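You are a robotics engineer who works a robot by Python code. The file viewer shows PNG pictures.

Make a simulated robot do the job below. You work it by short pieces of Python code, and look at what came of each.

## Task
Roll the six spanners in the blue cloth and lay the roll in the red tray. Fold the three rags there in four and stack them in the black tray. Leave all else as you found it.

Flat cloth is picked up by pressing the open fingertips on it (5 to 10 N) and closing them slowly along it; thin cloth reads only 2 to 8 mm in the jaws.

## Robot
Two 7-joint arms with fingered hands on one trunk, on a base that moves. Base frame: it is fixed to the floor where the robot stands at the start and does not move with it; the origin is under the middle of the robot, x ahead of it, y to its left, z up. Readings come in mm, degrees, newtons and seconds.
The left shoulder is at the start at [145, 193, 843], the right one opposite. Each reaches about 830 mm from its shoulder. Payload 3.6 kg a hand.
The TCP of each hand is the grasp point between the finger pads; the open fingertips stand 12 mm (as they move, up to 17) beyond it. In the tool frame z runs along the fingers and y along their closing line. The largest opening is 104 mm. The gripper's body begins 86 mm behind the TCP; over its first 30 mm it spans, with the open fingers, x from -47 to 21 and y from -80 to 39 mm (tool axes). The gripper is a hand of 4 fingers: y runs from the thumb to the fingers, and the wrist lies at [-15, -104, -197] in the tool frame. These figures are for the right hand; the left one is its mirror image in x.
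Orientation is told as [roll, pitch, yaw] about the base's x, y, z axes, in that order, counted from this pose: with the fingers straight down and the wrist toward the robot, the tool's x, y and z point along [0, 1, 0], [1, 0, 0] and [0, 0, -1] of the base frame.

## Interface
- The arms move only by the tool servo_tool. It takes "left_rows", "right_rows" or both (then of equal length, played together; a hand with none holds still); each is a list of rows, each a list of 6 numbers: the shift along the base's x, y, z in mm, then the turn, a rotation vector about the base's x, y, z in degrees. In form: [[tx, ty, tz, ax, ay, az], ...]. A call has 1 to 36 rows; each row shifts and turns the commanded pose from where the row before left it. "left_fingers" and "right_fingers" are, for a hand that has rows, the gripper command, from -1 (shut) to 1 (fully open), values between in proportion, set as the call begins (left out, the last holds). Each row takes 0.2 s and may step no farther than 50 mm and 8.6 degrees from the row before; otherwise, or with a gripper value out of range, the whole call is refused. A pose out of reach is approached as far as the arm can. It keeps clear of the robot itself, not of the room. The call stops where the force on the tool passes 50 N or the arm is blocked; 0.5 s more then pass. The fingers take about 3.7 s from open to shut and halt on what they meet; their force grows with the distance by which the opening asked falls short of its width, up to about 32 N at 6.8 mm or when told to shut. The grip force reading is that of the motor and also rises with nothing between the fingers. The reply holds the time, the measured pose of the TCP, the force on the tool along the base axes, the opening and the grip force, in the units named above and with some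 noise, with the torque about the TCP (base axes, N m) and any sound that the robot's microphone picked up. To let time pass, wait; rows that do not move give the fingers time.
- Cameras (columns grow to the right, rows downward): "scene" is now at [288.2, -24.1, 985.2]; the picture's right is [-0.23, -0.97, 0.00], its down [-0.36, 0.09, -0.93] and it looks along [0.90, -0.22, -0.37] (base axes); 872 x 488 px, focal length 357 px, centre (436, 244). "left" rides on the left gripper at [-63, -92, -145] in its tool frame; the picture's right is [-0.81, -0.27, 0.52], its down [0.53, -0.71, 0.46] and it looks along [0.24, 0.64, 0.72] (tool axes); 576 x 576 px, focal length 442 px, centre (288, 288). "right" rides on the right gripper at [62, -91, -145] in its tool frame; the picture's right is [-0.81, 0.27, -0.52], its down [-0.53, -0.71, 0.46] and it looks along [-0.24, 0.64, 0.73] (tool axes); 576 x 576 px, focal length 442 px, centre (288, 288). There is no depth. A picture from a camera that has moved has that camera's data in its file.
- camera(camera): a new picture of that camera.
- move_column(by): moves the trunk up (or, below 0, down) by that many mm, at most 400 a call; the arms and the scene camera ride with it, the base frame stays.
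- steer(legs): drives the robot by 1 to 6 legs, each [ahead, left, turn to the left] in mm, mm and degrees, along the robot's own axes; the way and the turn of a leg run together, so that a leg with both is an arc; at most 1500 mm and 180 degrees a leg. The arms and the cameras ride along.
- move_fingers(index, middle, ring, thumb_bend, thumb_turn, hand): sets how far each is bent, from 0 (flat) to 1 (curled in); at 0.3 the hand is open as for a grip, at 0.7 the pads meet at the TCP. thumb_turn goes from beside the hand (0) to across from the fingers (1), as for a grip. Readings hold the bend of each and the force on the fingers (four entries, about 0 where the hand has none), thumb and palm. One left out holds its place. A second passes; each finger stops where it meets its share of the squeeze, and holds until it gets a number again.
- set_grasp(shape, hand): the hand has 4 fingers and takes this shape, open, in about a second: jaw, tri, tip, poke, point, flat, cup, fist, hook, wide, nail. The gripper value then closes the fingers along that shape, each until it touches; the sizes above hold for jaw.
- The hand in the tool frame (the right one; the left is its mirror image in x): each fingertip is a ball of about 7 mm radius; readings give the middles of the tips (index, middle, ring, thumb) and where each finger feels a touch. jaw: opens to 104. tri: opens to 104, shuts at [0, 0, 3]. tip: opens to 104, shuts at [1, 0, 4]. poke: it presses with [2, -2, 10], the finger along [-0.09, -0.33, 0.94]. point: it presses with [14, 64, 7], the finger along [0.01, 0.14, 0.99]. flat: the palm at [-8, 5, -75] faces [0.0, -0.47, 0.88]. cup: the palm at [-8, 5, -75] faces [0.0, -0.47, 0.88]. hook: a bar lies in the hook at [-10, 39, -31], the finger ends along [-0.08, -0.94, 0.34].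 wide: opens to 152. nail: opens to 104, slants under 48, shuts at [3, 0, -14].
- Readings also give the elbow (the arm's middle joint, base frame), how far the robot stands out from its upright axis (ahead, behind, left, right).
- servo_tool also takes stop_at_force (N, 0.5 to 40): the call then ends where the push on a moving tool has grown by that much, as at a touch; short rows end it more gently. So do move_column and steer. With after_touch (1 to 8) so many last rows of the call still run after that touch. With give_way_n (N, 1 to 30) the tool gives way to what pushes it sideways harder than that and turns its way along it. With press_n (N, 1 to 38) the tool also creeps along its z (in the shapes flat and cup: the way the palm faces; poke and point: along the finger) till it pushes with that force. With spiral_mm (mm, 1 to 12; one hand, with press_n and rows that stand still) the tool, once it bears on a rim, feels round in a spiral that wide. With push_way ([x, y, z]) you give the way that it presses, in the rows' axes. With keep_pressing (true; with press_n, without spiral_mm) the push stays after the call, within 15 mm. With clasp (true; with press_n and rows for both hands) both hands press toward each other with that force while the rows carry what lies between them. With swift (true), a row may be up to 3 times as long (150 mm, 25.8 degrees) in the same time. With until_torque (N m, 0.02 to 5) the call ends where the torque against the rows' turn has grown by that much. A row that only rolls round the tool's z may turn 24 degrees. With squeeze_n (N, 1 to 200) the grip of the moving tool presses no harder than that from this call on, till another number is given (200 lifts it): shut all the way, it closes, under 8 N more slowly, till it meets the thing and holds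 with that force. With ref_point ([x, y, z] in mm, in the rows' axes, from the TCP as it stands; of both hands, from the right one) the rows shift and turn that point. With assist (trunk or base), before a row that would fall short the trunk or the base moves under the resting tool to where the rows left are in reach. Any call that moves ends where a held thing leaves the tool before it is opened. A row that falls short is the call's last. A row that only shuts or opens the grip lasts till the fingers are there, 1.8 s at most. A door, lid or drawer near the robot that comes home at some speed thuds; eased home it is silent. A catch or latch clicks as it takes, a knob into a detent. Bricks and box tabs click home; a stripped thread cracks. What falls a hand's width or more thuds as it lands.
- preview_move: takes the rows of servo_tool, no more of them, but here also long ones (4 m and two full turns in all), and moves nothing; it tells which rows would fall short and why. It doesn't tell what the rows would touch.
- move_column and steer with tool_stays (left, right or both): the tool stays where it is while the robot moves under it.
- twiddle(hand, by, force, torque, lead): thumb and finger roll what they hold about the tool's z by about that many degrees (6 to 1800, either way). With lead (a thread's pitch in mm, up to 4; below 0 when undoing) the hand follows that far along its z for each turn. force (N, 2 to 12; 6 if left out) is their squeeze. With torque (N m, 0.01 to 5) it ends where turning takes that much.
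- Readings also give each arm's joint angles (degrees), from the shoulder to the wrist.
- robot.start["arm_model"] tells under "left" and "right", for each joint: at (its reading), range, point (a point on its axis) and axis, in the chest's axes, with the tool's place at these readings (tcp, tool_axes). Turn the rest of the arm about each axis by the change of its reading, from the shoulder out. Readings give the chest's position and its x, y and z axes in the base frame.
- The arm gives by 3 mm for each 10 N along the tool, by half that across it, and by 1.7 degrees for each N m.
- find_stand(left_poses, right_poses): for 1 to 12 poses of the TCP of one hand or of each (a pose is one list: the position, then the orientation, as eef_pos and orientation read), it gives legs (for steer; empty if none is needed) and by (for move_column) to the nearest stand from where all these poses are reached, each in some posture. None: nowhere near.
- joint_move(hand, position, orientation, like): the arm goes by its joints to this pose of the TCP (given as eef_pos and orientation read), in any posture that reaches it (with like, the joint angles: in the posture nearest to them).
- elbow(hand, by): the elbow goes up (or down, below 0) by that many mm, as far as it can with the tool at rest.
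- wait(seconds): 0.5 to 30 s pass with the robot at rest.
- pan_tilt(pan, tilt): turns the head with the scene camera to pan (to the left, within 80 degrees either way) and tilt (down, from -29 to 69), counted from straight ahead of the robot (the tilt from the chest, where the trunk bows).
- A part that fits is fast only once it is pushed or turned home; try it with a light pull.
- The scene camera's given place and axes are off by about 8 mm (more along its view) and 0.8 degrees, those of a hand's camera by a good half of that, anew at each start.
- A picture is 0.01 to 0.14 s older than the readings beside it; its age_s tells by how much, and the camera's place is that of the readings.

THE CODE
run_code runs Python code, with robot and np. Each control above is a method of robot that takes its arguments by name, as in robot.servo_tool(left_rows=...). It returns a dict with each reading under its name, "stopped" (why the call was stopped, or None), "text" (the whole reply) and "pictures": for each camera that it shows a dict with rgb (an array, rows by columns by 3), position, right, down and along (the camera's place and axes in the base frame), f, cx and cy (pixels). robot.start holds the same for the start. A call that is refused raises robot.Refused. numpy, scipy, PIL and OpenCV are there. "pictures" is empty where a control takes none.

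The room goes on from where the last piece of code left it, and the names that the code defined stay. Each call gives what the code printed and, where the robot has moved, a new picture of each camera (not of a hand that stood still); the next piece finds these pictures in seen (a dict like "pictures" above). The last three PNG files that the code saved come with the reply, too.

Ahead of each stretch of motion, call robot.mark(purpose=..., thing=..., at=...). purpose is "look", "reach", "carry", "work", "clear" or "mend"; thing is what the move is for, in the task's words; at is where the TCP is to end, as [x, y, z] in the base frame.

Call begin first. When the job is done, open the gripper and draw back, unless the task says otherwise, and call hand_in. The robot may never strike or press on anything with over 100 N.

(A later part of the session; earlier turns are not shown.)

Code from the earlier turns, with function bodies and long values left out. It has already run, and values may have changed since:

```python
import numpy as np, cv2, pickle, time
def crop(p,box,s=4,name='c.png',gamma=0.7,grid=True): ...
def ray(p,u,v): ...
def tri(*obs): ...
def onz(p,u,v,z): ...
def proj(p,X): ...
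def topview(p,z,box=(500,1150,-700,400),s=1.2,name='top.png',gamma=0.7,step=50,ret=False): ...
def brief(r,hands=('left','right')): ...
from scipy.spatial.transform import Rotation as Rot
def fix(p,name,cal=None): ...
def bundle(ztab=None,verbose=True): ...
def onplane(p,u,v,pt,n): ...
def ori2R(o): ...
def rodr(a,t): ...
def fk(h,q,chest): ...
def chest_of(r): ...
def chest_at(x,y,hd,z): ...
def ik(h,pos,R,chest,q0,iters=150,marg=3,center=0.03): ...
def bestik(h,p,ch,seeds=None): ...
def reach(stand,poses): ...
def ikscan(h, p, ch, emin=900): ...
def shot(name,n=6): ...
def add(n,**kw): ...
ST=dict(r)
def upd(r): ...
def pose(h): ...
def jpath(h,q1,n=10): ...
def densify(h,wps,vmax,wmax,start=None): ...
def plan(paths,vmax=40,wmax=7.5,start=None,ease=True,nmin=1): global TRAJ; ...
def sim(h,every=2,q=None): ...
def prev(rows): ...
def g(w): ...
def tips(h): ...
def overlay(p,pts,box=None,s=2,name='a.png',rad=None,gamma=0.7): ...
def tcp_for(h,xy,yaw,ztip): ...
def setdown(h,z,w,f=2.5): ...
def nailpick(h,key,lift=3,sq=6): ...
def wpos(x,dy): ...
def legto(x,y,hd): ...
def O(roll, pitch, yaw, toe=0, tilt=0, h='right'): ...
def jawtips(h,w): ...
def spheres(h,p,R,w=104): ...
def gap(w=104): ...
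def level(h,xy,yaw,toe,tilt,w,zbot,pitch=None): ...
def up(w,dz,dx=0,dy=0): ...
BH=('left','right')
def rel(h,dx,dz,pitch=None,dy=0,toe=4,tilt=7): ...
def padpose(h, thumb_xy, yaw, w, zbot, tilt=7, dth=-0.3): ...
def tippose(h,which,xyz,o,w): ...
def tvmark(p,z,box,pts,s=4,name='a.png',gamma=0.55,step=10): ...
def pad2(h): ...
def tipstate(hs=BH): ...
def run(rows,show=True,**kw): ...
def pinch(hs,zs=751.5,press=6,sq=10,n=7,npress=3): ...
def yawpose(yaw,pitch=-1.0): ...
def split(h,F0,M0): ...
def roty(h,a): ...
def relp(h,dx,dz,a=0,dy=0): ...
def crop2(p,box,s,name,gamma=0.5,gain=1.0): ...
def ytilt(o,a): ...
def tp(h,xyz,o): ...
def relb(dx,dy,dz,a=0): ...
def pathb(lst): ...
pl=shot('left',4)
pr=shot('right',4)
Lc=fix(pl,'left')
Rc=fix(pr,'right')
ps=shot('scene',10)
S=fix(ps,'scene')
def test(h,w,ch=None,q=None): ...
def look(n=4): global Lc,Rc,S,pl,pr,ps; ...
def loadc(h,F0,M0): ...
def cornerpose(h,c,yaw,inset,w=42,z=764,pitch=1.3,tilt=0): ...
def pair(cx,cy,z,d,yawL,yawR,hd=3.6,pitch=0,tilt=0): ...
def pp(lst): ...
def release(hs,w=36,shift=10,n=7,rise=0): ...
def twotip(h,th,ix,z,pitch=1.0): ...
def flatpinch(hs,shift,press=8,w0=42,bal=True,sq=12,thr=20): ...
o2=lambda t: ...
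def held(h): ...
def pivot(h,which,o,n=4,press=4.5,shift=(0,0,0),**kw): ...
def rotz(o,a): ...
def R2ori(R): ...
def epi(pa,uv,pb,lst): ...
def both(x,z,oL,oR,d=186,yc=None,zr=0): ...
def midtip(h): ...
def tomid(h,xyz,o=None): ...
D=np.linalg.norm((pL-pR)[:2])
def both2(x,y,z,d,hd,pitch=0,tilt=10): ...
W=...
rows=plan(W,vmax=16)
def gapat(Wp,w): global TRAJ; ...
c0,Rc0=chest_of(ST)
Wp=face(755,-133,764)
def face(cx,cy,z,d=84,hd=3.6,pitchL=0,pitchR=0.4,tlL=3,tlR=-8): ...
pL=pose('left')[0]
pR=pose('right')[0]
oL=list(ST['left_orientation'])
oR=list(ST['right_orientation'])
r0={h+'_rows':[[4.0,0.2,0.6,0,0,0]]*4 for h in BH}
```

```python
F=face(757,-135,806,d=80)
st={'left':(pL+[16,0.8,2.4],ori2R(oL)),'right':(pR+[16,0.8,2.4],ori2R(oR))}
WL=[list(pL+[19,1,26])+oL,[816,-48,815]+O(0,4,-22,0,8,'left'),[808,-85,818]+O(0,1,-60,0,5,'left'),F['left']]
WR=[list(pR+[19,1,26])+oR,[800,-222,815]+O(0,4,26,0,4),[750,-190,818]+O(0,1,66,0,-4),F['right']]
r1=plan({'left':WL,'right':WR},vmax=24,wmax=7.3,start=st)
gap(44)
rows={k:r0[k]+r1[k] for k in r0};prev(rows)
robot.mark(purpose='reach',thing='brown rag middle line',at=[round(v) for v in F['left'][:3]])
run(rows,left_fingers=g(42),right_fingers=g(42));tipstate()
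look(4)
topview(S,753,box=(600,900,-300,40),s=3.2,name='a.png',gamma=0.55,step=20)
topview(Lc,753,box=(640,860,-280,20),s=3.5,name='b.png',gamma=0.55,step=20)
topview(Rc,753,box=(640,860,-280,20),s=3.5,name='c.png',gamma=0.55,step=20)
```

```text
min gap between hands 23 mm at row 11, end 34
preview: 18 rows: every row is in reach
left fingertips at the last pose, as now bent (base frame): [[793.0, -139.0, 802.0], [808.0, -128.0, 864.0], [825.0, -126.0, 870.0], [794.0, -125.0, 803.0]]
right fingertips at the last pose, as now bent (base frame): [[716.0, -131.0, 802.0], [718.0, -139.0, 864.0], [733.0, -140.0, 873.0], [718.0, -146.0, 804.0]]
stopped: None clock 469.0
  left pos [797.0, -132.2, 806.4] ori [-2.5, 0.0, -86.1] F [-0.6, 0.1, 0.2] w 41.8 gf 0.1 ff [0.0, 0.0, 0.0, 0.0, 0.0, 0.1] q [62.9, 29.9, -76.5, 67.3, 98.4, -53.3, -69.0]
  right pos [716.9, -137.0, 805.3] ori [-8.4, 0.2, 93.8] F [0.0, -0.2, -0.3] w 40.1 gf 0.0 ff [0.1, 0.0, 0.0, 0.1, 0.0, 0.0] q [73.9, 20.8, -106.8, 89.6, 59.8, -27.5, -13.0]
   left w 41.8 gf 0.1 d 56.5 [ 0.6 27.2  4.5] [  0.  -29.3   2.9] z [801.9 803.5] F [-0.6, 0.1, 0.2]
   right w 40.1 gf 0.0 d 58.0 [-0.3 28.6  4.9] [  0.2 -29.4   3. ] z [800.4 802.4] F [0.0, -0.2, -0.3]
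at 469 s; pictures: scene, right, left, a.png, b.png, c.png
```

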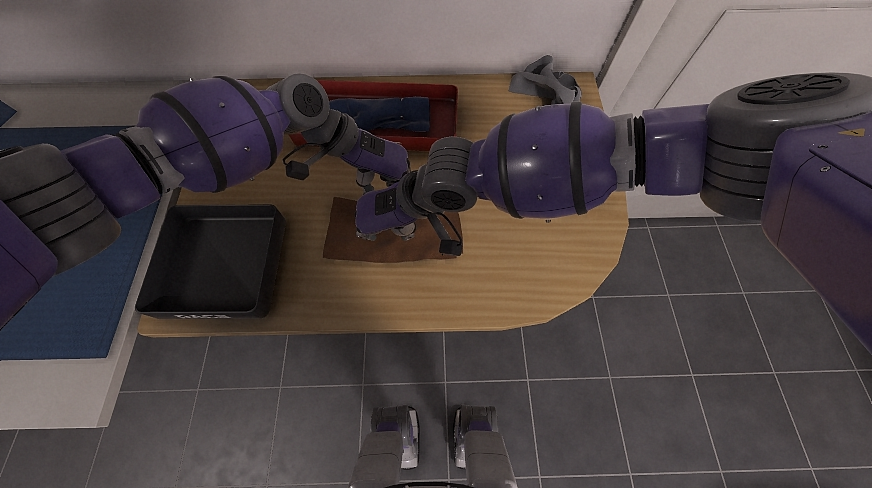

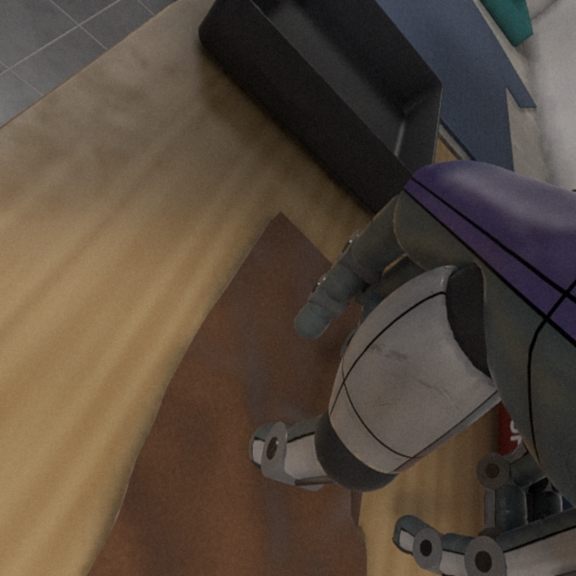

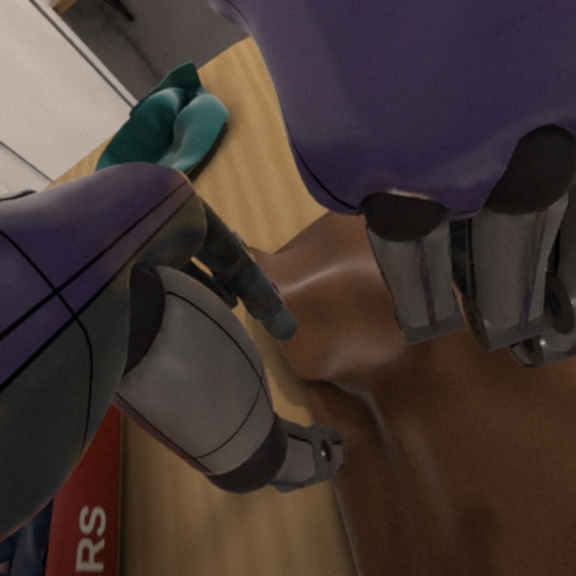

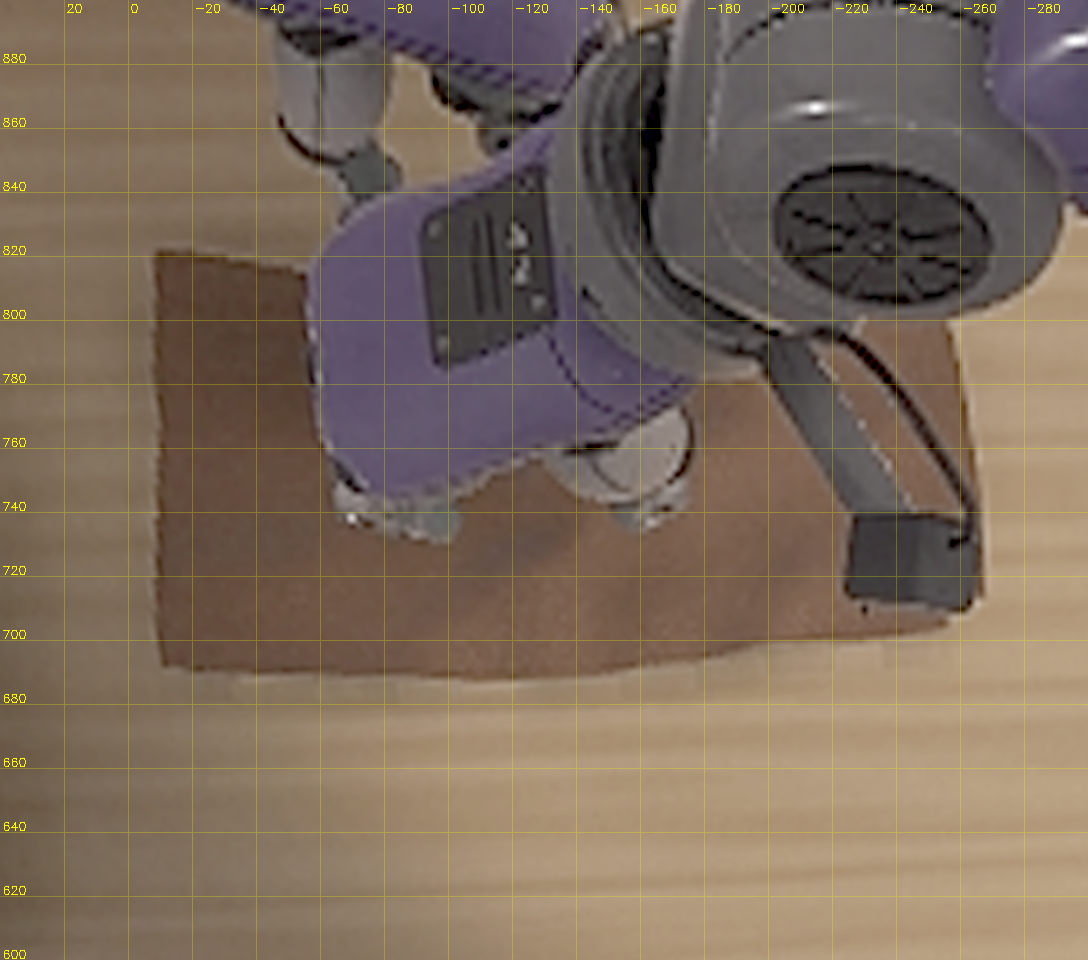

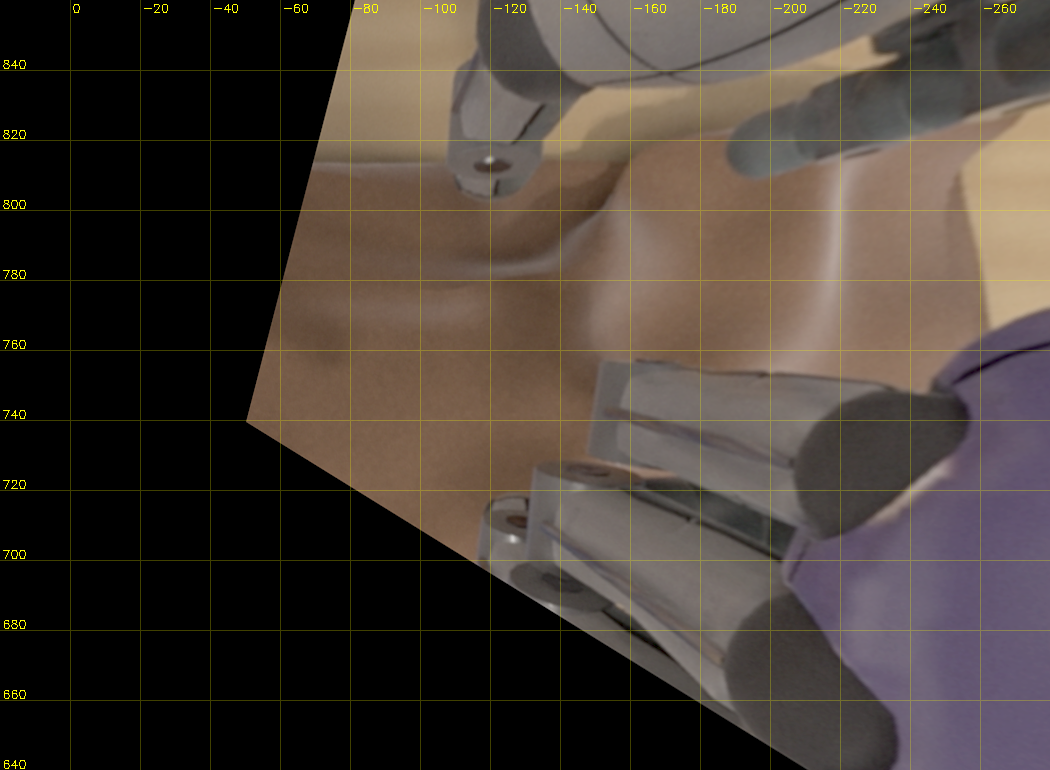

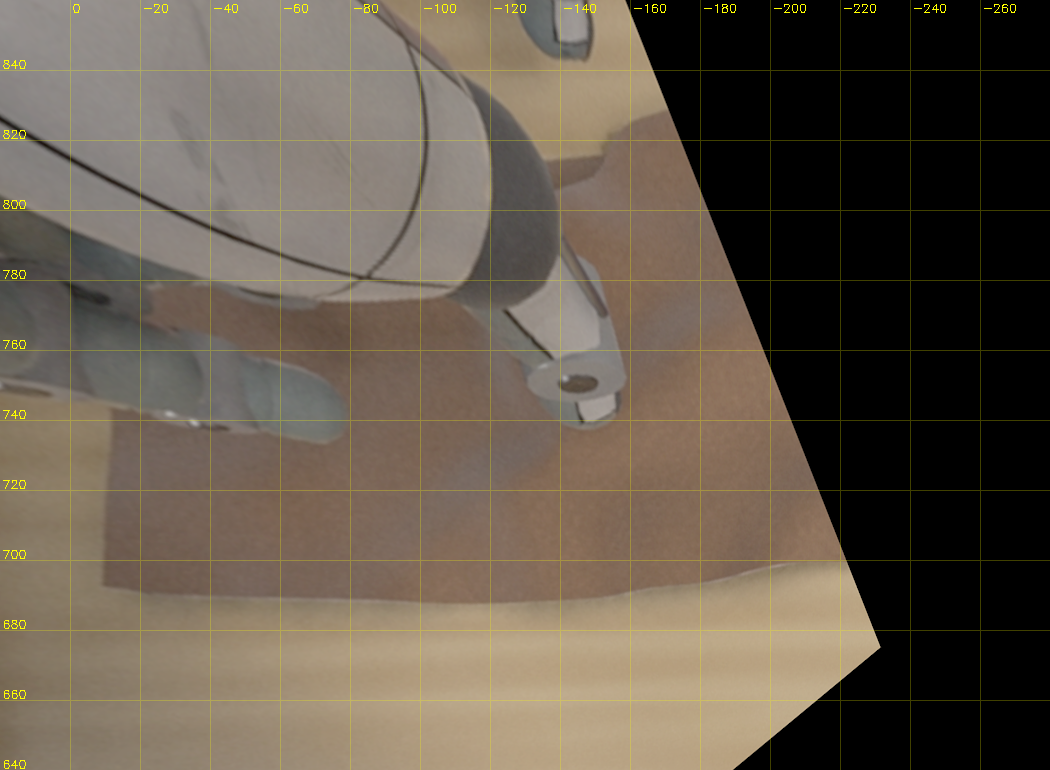

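```python
TL=tomid('left',[793,-131,765],O(0,-0.5,-87,0,3,'left'));TR=tomid('right',[717,-135,765],O(0,-0.6,93,0,-8,'right'))
rows=plan({'left':[TL],'right':[TR]},vmax=14);gap(42)
robot.mark(purpose='reach',thing='brown rag middle line',at=[round(v) for v in TL[:3]])
run(rows,show=False);print(tips('left')[[0,3]].round(1),tips('right')[[0,3]].round(1))
robot.mark(purpose='work',thing='brown rag',at=[round(v) for v in TL[:3]])
flatpinch(BH,shift=3,press=8,w0=42)
print(held('left'),held('right'))
look(3)
topview(S,753,box=(600,900,-300,40),s=3.2,name='a.png',gamma=0.55,step=20)
```

```text
min gap between hands 30 mm at row 3, end 30
[[ 794.6 -158.6  763.8]
 [ 791.3 -102.2  764.8]] [[ 715.7 -106.3  764.6]
 [ 717.9 -164.2  766. ]]
   load {'left': (-29, 10.1), 'right': (-21, 10.1)}
   load {'left': (17, 7.0), 'right': (-25, 7.8)}
   left w 39.1 gf 0.0 d 55.5 [ 0.6 27.2  4.5] [ -0.9 -28.3   3. ] z [759.  760.7] F [0.9, 0.7, 6.8]
   right w 43.5 gf 0.0 d 57.4 [-0.3 28.6  4.9] [  0.5 -28.8   3.2] z [757.8 759.7] F [-0.4, -1.4, 7.2]
   left w 8.0 gf 0.4 d 18.2 [-2.1  7.3  3.4] [ -0.1 -10.8   2.4] z [759.2 760.2] F [-1.4, 0.6, 8.3]
   right w 6.9 gf 0.9 d 18.6 [2.2 7.1 2.8] [ -0.6 -11.3   3.1] z [759.6 759.7] F [0.1, -1.4, 7.9]
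   left w 6.5 gf 12.1 d 16.0 [-2.8  7.   3.1] [-1.2 -8.9  2. ] z [759.6 760.7] F [0.1, 0.3, 4.1]
   right w 4.2 gf 12.5 d 15.9 [3.6 6.2 3.2] [ 0.  -9.3  3.3] z [759.6 760. ] F [1.7, -0.4, 4.8]
True True
at 476 s; pictures: scene, right, left, a.png
```

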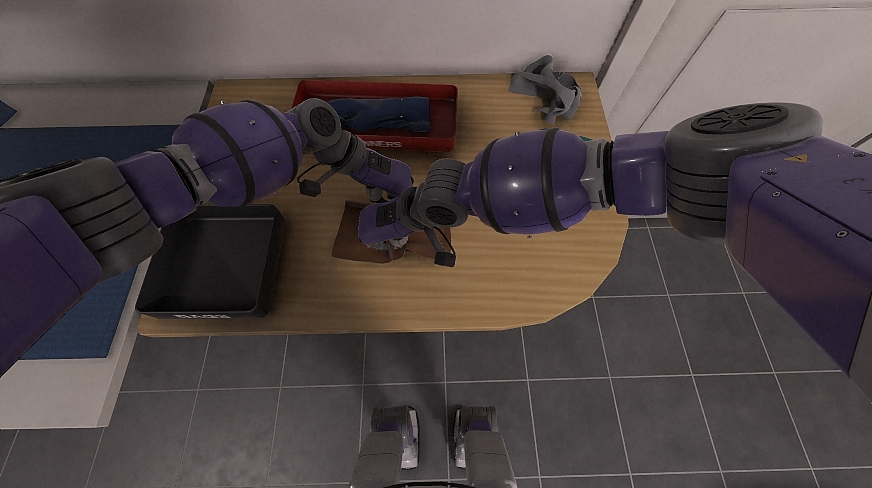

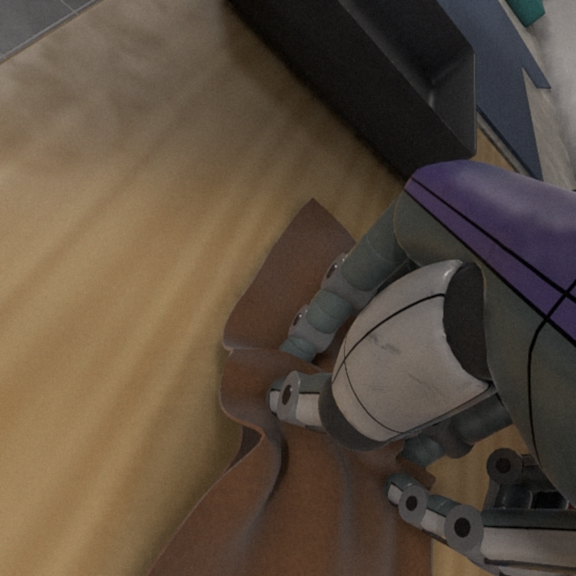

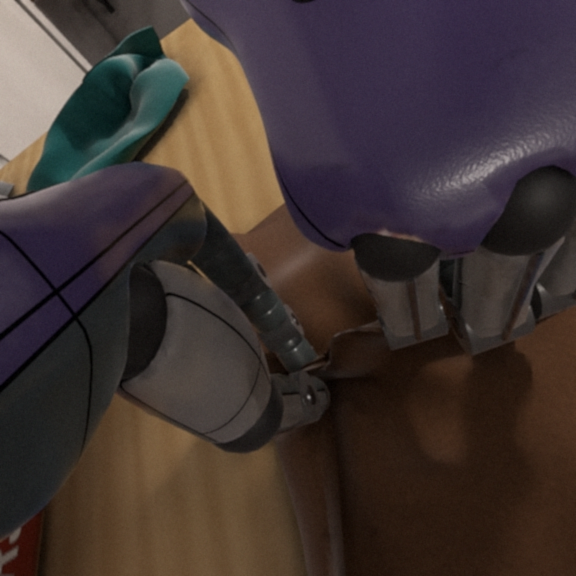

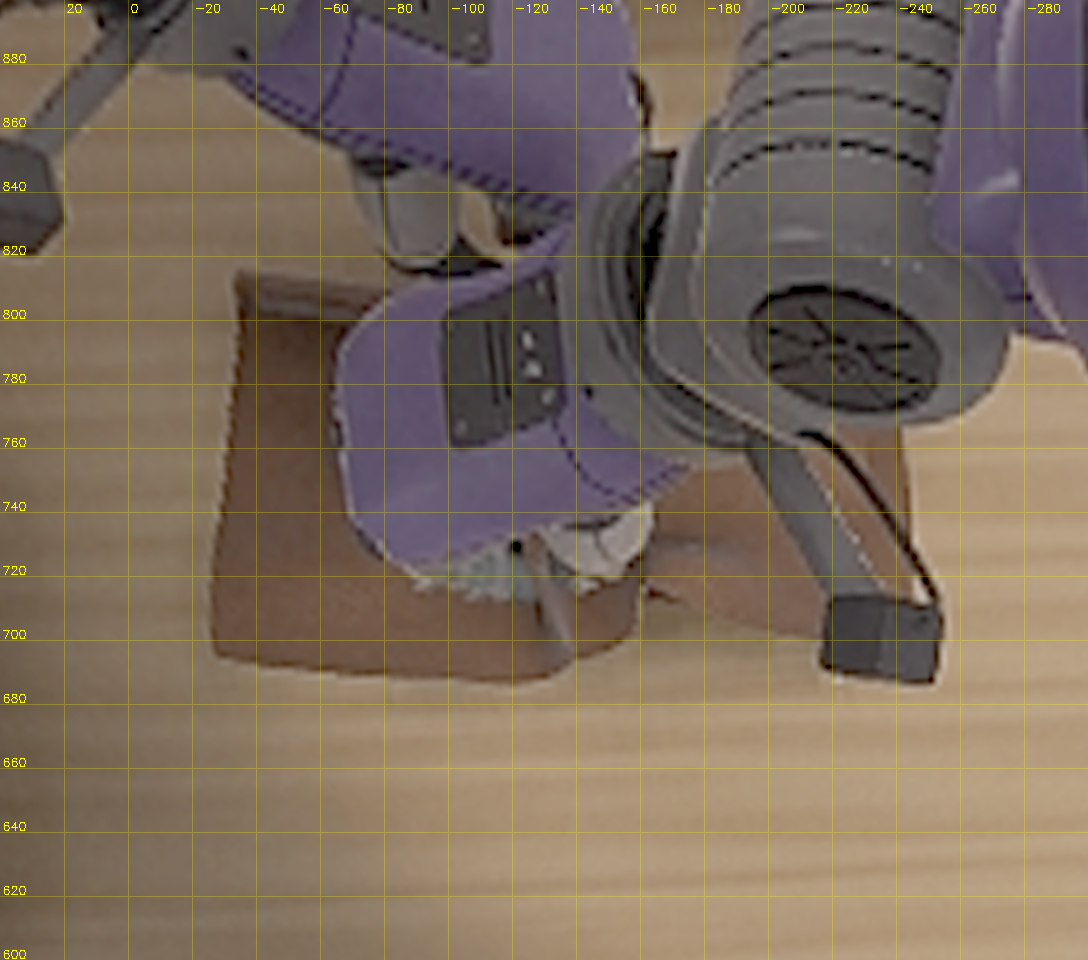

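```python
pL=pose('left')[0];pR=pose('right')[0];oL=list(ST['left_orientation']);oR=list(ST['right_orientation']);print(pL,pR,oL,oR)
oL2=O(0,0,-86.4,0,3,'left');oR2=O(0,0,93.6,0,-8,'right')
c=(pL+pR)/2;D2=np.linalg.norm((pL-pR)[:2]);print(D2)
def face2(x,y,z,pitch=0): return face(x,y,z,d=D2+0.5,pitchL=pitch,pitchR=-pitch)
W=pp([face2(c[0],c[1],800),face2(c[0]-6,c[1]+4,865),face2(c[0]-30,c[1]+30,915),face2(700,-50,932)])
rows=plan(W,vmax=18);gap(10);prev(rows)
robot.mark(purpose='work',thing='brown rag',at=[738,-48,932])
run(rows);tipstate()
look(1)
crop2(ps,(270,160,430,310),6,'a.png',gamma=0.55,gain=1.2)
```

```text
[ 793.7 -134.5  762.6] [ 718.2 -131.5  763.3] [-3.0, 0.5, -87.1] [-8.1, 0.0, 92.8]
75.55957914123132
min gap between hands 27 mm at row 0, end 30
preview: 13 rows: every row is in reach
left fingertips at the last pose, as now bent (base frame): [[734.0, -54.0, 927.0], [748.0, -44.0, 987.0], [765.0, -40.0, 993.0], [735.0, -38.0, 928.0]]
right fingertips at the last pose, as now bent (base frame): [[658.0, -47.0, 926.0], [663.0, -55.0, 988.0], [678.0, -57.0, 998.0], [662.0, -62.0, 926.0]]
stopped: None clock 479.4
  left pos [736.2, -46.9, 930.3] ori [-3.1, 0.1, -86.6] F [-0.2, 0.0, 0.3] w 6.5 gf 12.3 ff [0.0, 0.0, 0.0, 0.0, 0.0, 0.1] q [69.1, 56.1, -75.1, 99.1, 103.1, -59.5, -58.8]
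  right pos [661.2, -53.0, 929.7] ori [-7.4, 0.3, 93.3] F [0.2, -0.3, -0.7] w 4.2 gf 12.3 ff [0.1, 0.1, 0.0, 0.0, 0.1, 0.0] q [80.3, 12.0, -97.8, 105.2, 52.6, -48.8, 9.1]
   left w 6.5 gf 12.3 d 16.0 [-2.8  7.   3.1] [-1.2 -8.9  2. ] z [927.3 928.4] F [-0.2, 0.0, 0.3]
   right w 4.2 gf 12.3 d 15.7 [3.1 6.1 2.9] [ 0.  -9.3  3.3] z [926.4 926.5] F [0.2, -0.3, -0.7]
at 480 s; pictures: scene, right, left, a.png
```

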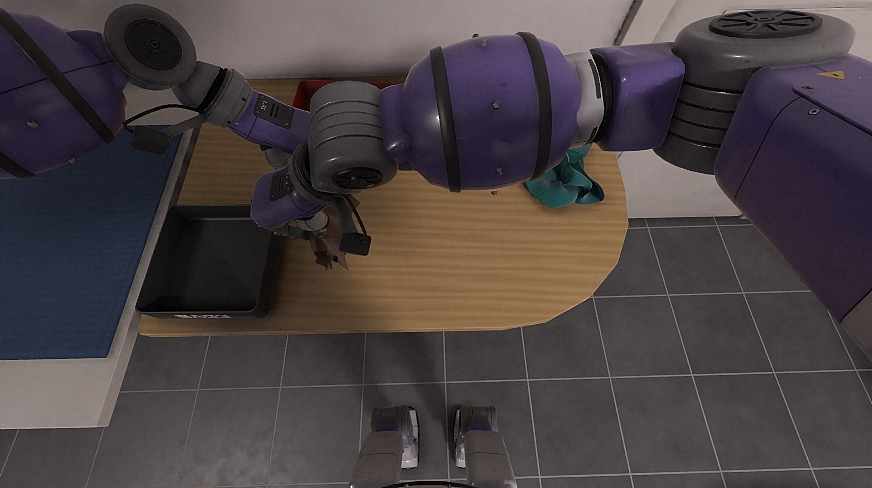

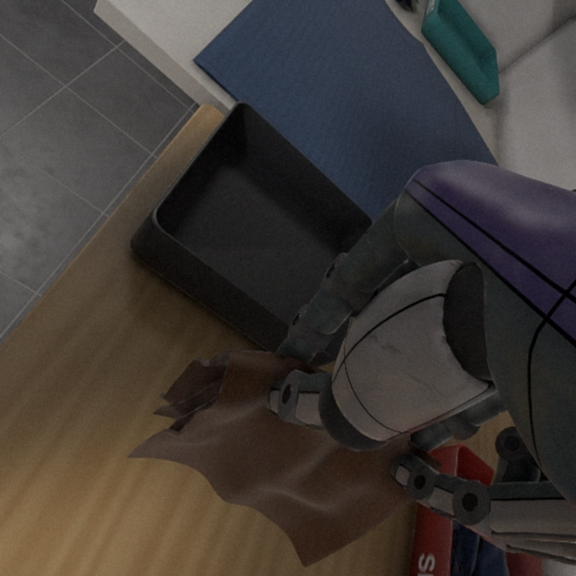

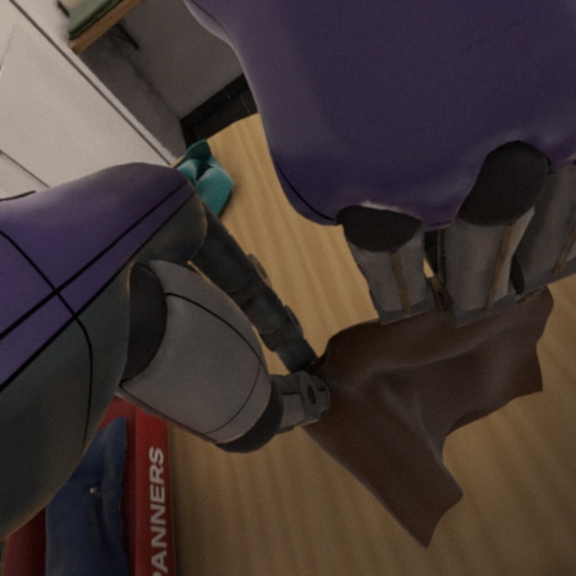

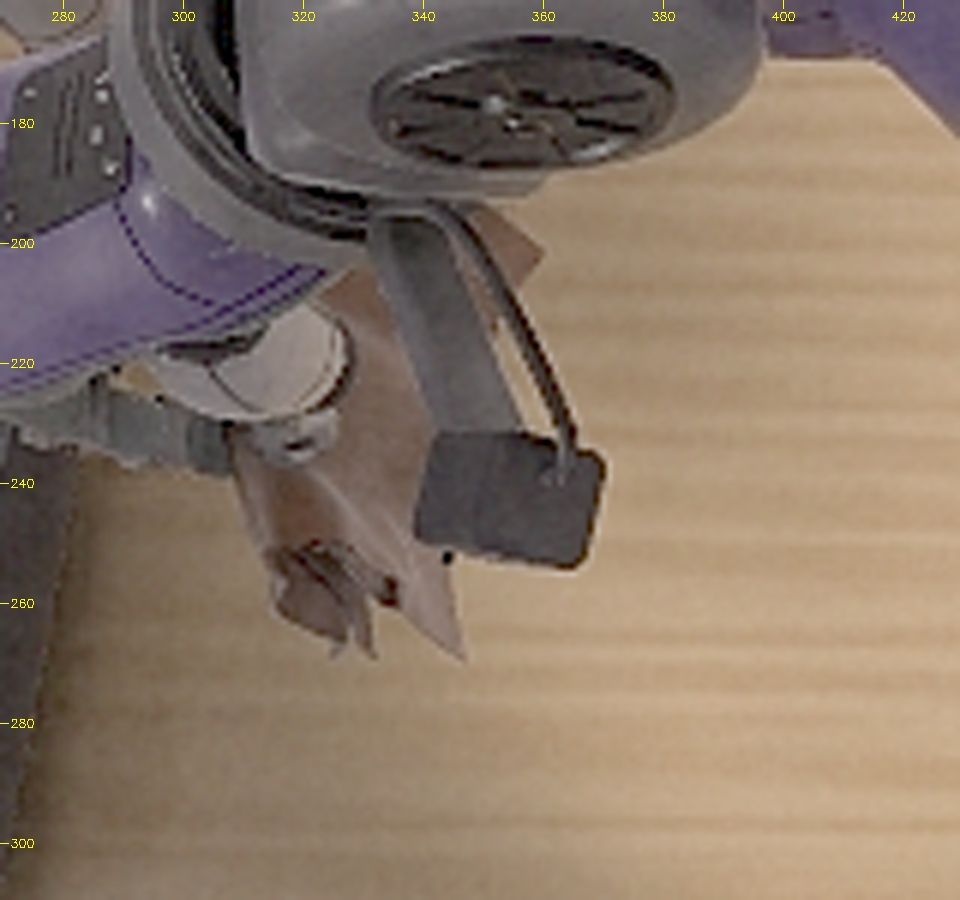

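```python
look(1)
print(tri((S,347,269),(Rc,128,457)),tri((S,360,202),(Rc,305,567)),tri((S,332,269),(Rc,154,412)))
print(ST['robot x, y, heading'],legto(345,-110,3.6))
crop2(pr,(100,330,440,576),3,'a.png',gamma=0.55,gain=1.1)
```

```text
(array([644.1, -85.2, 832.5]), [2.5, 2.5]) (array([762.2, -88.8, 838.2]), [1.1, 1.1]) (array([654. , -48. , 796.6]), [1.2, 1.2])
[352.4, -230.4, 3.8] [0.0, 121.0, 0.0]
at 481 s; pictures: a.png
```

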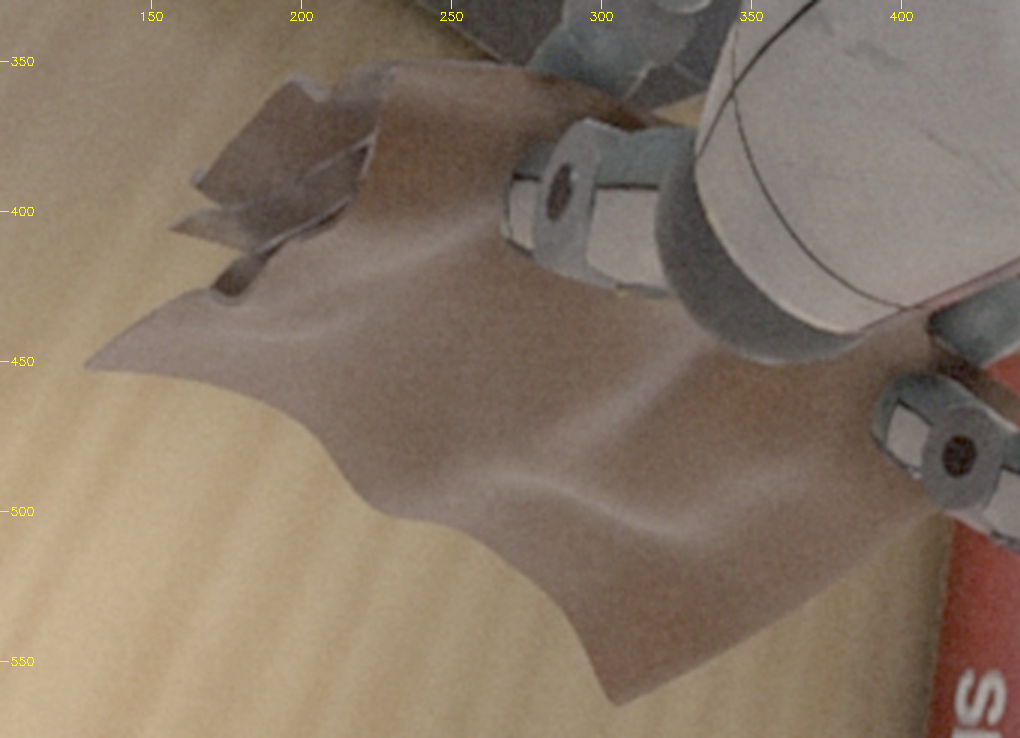

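```python
look(4)
crop2(pl,(280,260,576,576),3.3,'b.png',gamma=0.55,gain=1.1)
crop2(pr,(100,330,440,576),3,'a.png',gamma=0.55,gain=1.1)
crop2(ps,(300,230,360,280),16,'c.png',gamma=0.55,gain=1.2)
```

```text
at 481 s; pictures: b.png, a.png, c.png
```

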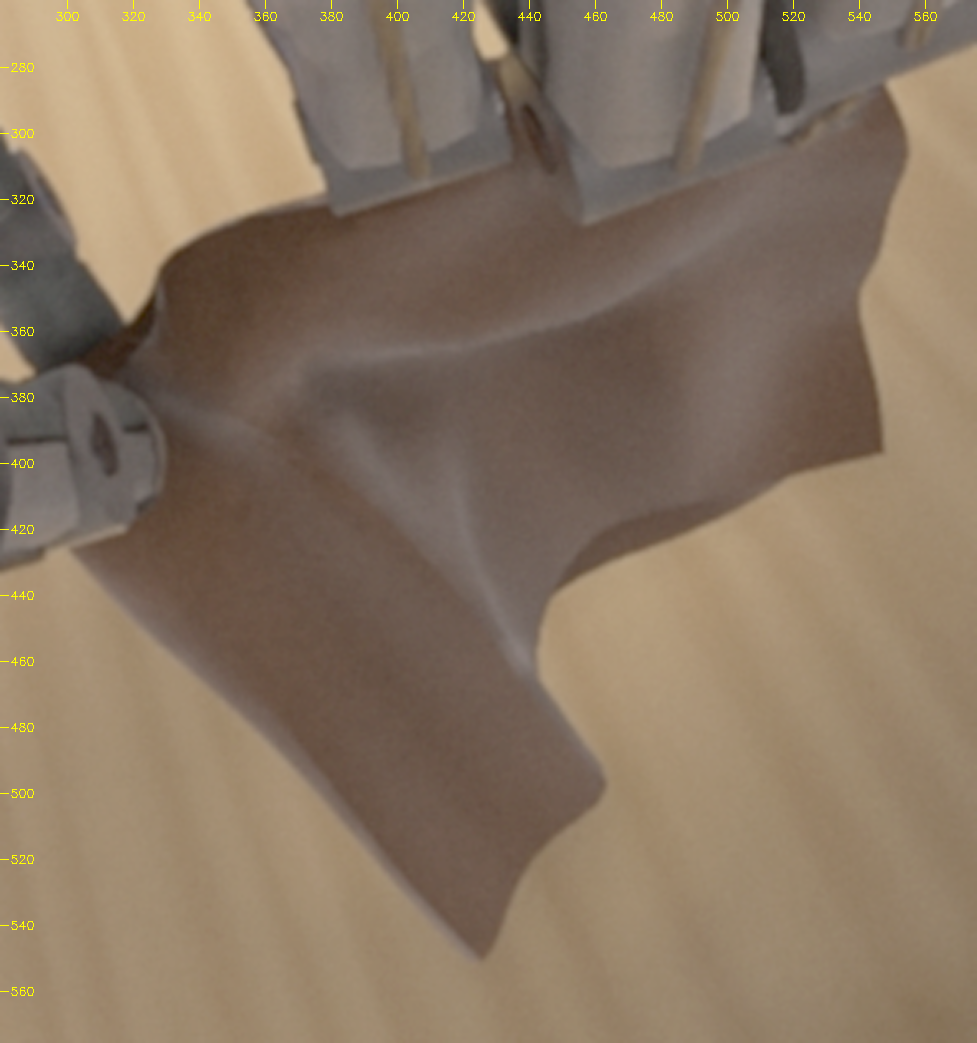

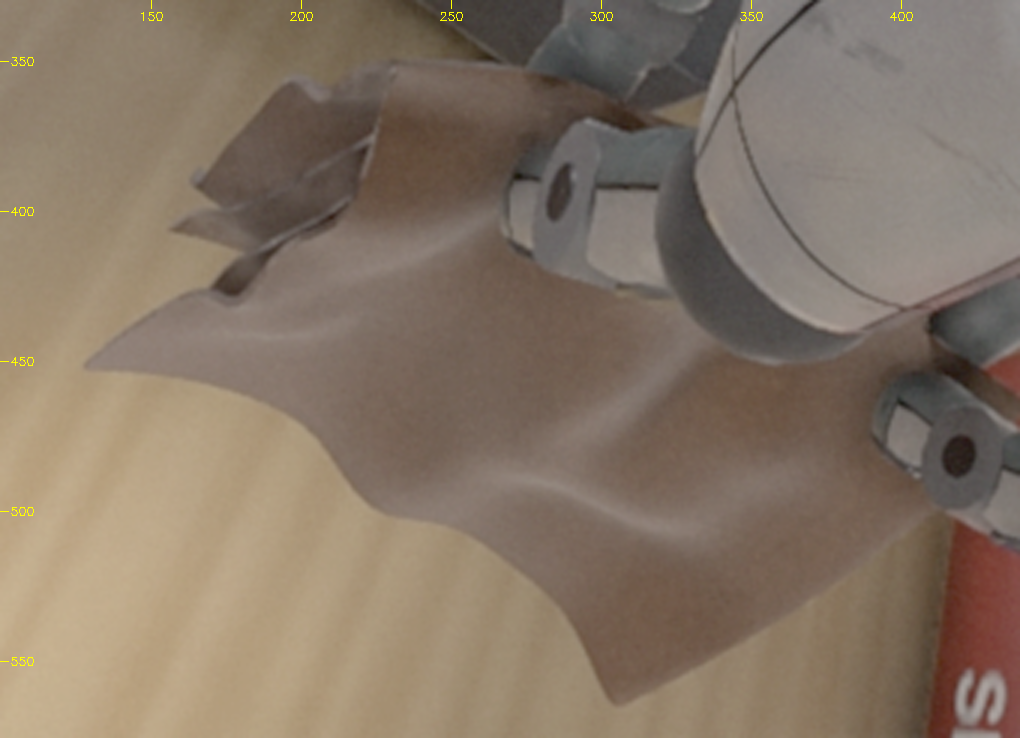

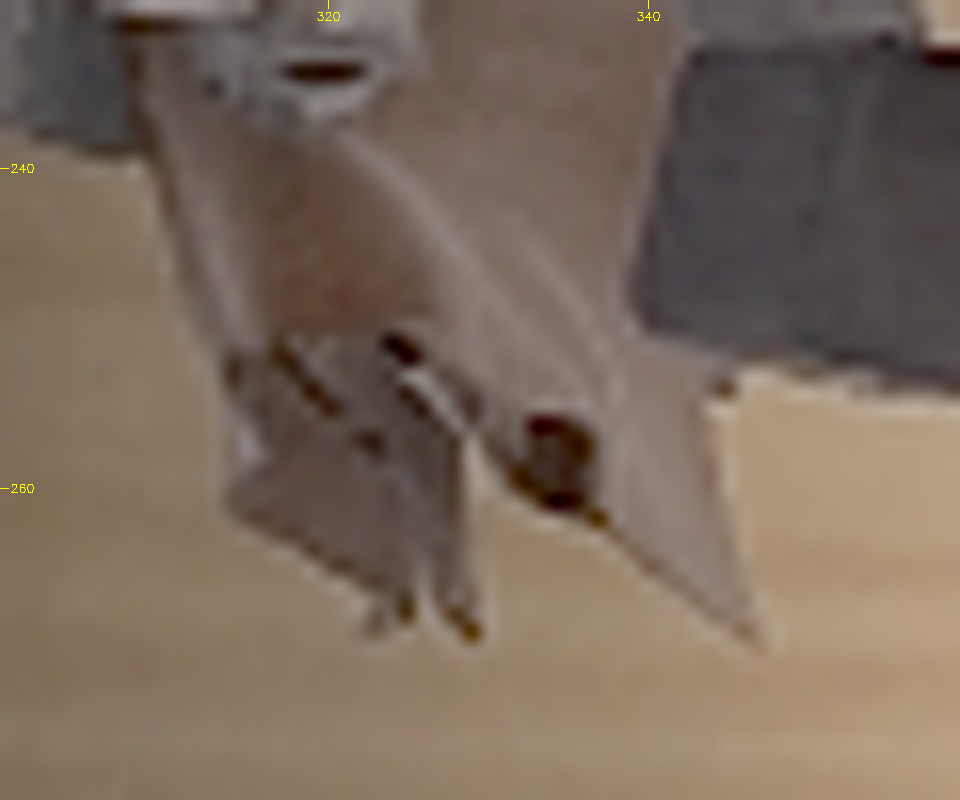

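```python
print(tri((S,322,269.3),(Lc,547,397),(Rc,162,390)))
print(tri((S,329.5,269.5),(Rc,156,406)))
print(tri((S,347.3,270),(Rc,127,452)))
print([onz(Lc,426,551,z) for z in (800,815,830)])
print(midtip('left'),midtip('right'))
```

```text
(array([647.1, -38.7, 812.1]), [2.7, 0.4, 2.8])
(array([654.6, -42.3, 791.5]), [1.3, 1.3])
(array([644.9, -82.3, 823.9]), [1.3, 1.3])
[array([739.2,   6.9, 800. ]), array([736. ,   8.5, 815. ]), array([732.8,  10.2, 830. ])]
[734.01219027 -46.07404338 927.86355089] [660.15715069 -54.67993589 926.43460864]
at 481 s; pictures: none, as the robot has not moved
```

```python
W=pp([face2(680,-66,882)])
rows=plan(W,vmax=18)
robot.mark(purpose='carry',thing='brown rag',at=[700,212,772])
run(rows,show=False)
r=upd(robot.steer(legs=[[0,121,0]]));print(r['stopped'],ST['robot x, y, heading']);tipstate();print(pose('left')[0],pose('right')[0],ST['left_orientation'],ST['right_orientation'])
look(2)
topview(S,796,box=(520,860,-40,340),s=2.8,name='a.png',gamma=0.5,step=20)
```

```text
None [348.3, -105.5, 3.4]
   left w 6.5 gf 12.1 d 16.0 [-2.8  7.   3.1] [-1.2 -8.9  2. ] z [878.3 879.3] F [-0.7, 0.2, 0.3]
   right w 4.2 gf 12.3 d 15.7 [3.1 6.1 2.9] [ 0.  -9.3  3.3] z [877.8 877.8] F [0.5, 0.2, -0.7]
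[710.6  64.4 881.2] [634.3  60.1 881.1] [-3.2, -0.1, -86.6] [-8.0, -0.1, 93.8]
at 485 s; pictures: scene, right, left, a.png
```

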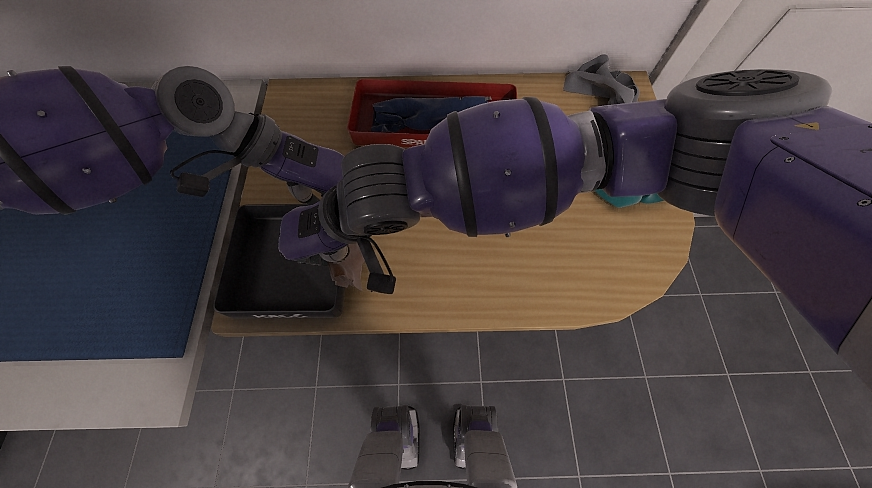

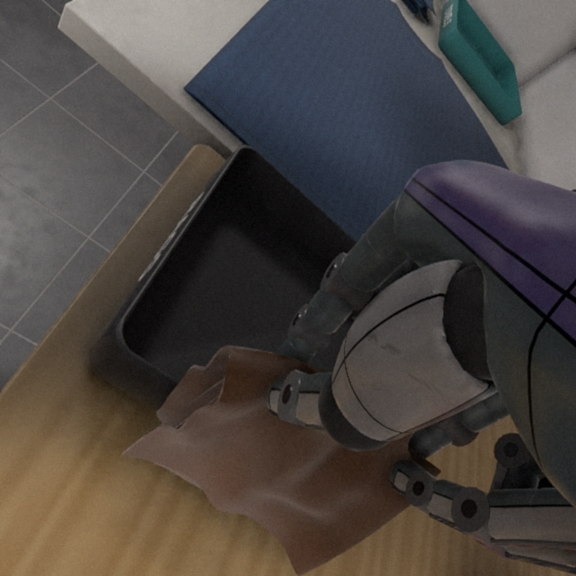

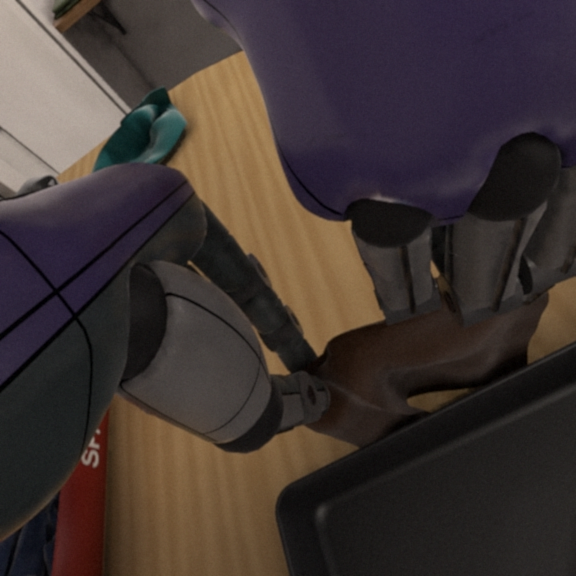

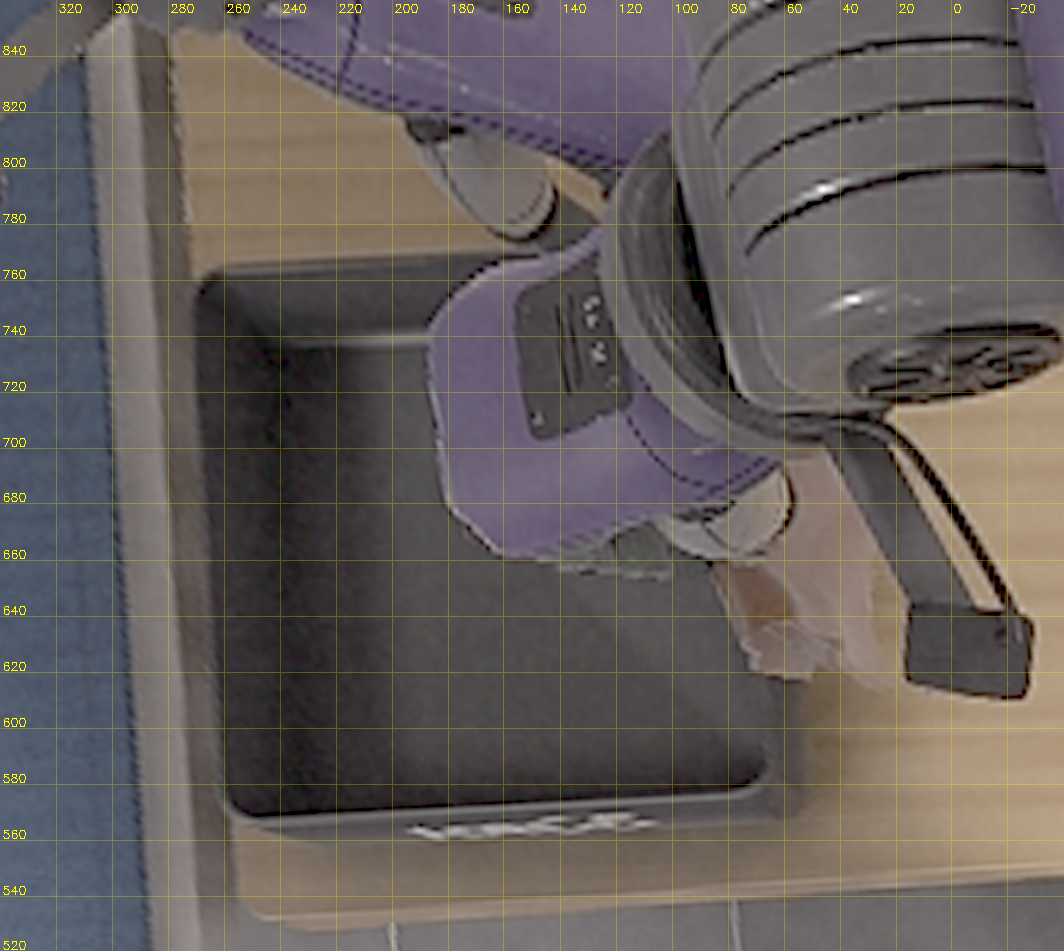

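```python
W=pp([face2(669,108,857),face2(666,153,823),face2(664,186,792),face2(663,204,772)])
rows=plan(W,vmax=15);gap(10);prev(rows);sim('left',4)
robot.mark(purpose='carry',thing='brown rag',at=[701,206,772])
run(rows);tipstate()
look(3)
topview(S,757,box=(540,800,40,300),s=4,name='a.png',gamma=0.5,step=20)
topview(Rc,757,box=(540,800,40,300),s=4,name='b.png',gamma=0.5,step=20)
```

```text
min gap between hands 30 mm at row 5, end 30
preview: 13 rows: every row is in reach
left fingertips at the last pose, as now bent (base frame): [[698.0, 198.0, 769.0], [713.0, 207.0, 831.0], [729.0, 210.0, 837.0], [699.0, 214.0, 770.0]]
right fingertips at the last pose, as now bent (base frame): [[621.0, 206.0, 769.0], [626.0, 198.0, 832.0], [641.0, 197.0, 841.0], [626.0, 191.0, 769.0]]
4 tcp [707. 111. 857.] e0 [ 58.  56. -72.  93. 102. -55. -70.] wr [ 726.  217. 1053.] el [ 487.  343. 1158.]
8 tcp [704. 159. 820.] e0 [ 52.  56. -67.  83. 106. -58. -82.] wr [ 722.  265. 1016.] el [ 474.  342. 1144.]
12 tcp [701. 201. 778.] e0 [ 46.  52. -62.  69. 108. -61. -95.] wr [720. 307. 974.] el [ 472.  329. 1122.]
13 tcp [701. 206. 772.] e0 [ 46.  51. -60.  67. 108. -62. -97.] wr [720. 312. 968.] el [ 472.  326. 1118.]
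stopped: None clock 487.9
  left pos [701.2, 204.0, 773.6] ori [-3.1, -0.1, -86.6] F [-1.0, -0.1, 3.3] w 6.7 gf 12.6 ff [0.0, 0.0, 0.1, 0.0, 0.1, 0.1] q [51.1, 52.8, -70.4, 66.7, 114.4, -59.0, -98.8]
  right pos [624.5, 200.3, 774.0] ori [-8.0, -0.3, 93.8] F [0.0, -0.8, 2.7] w 4.2 gf 12.4 ff [0.0, 0.0, 0.0, 0.1, 0.0, 0.1] q [53.0, -15.8, -91.9, 55.3, 44.1, -36.7, -15.2]
   left w 6.7 gf 12.6 d 16.0 [-2.8  7.   3.1] [-1.2 -8.9  2. ] z [770.7 771.7] F [-1.0, -0.1, 3.3]
   right w 4.2 gf 12.4 d 15.7 [3.1 6.1 2.9] [ 0.  -9.3  3.3] z [770.7 770.7] F [0.0, -0.8, 2.7]
at 488 s; pictures: scene, right, left, a.png, b.png
```

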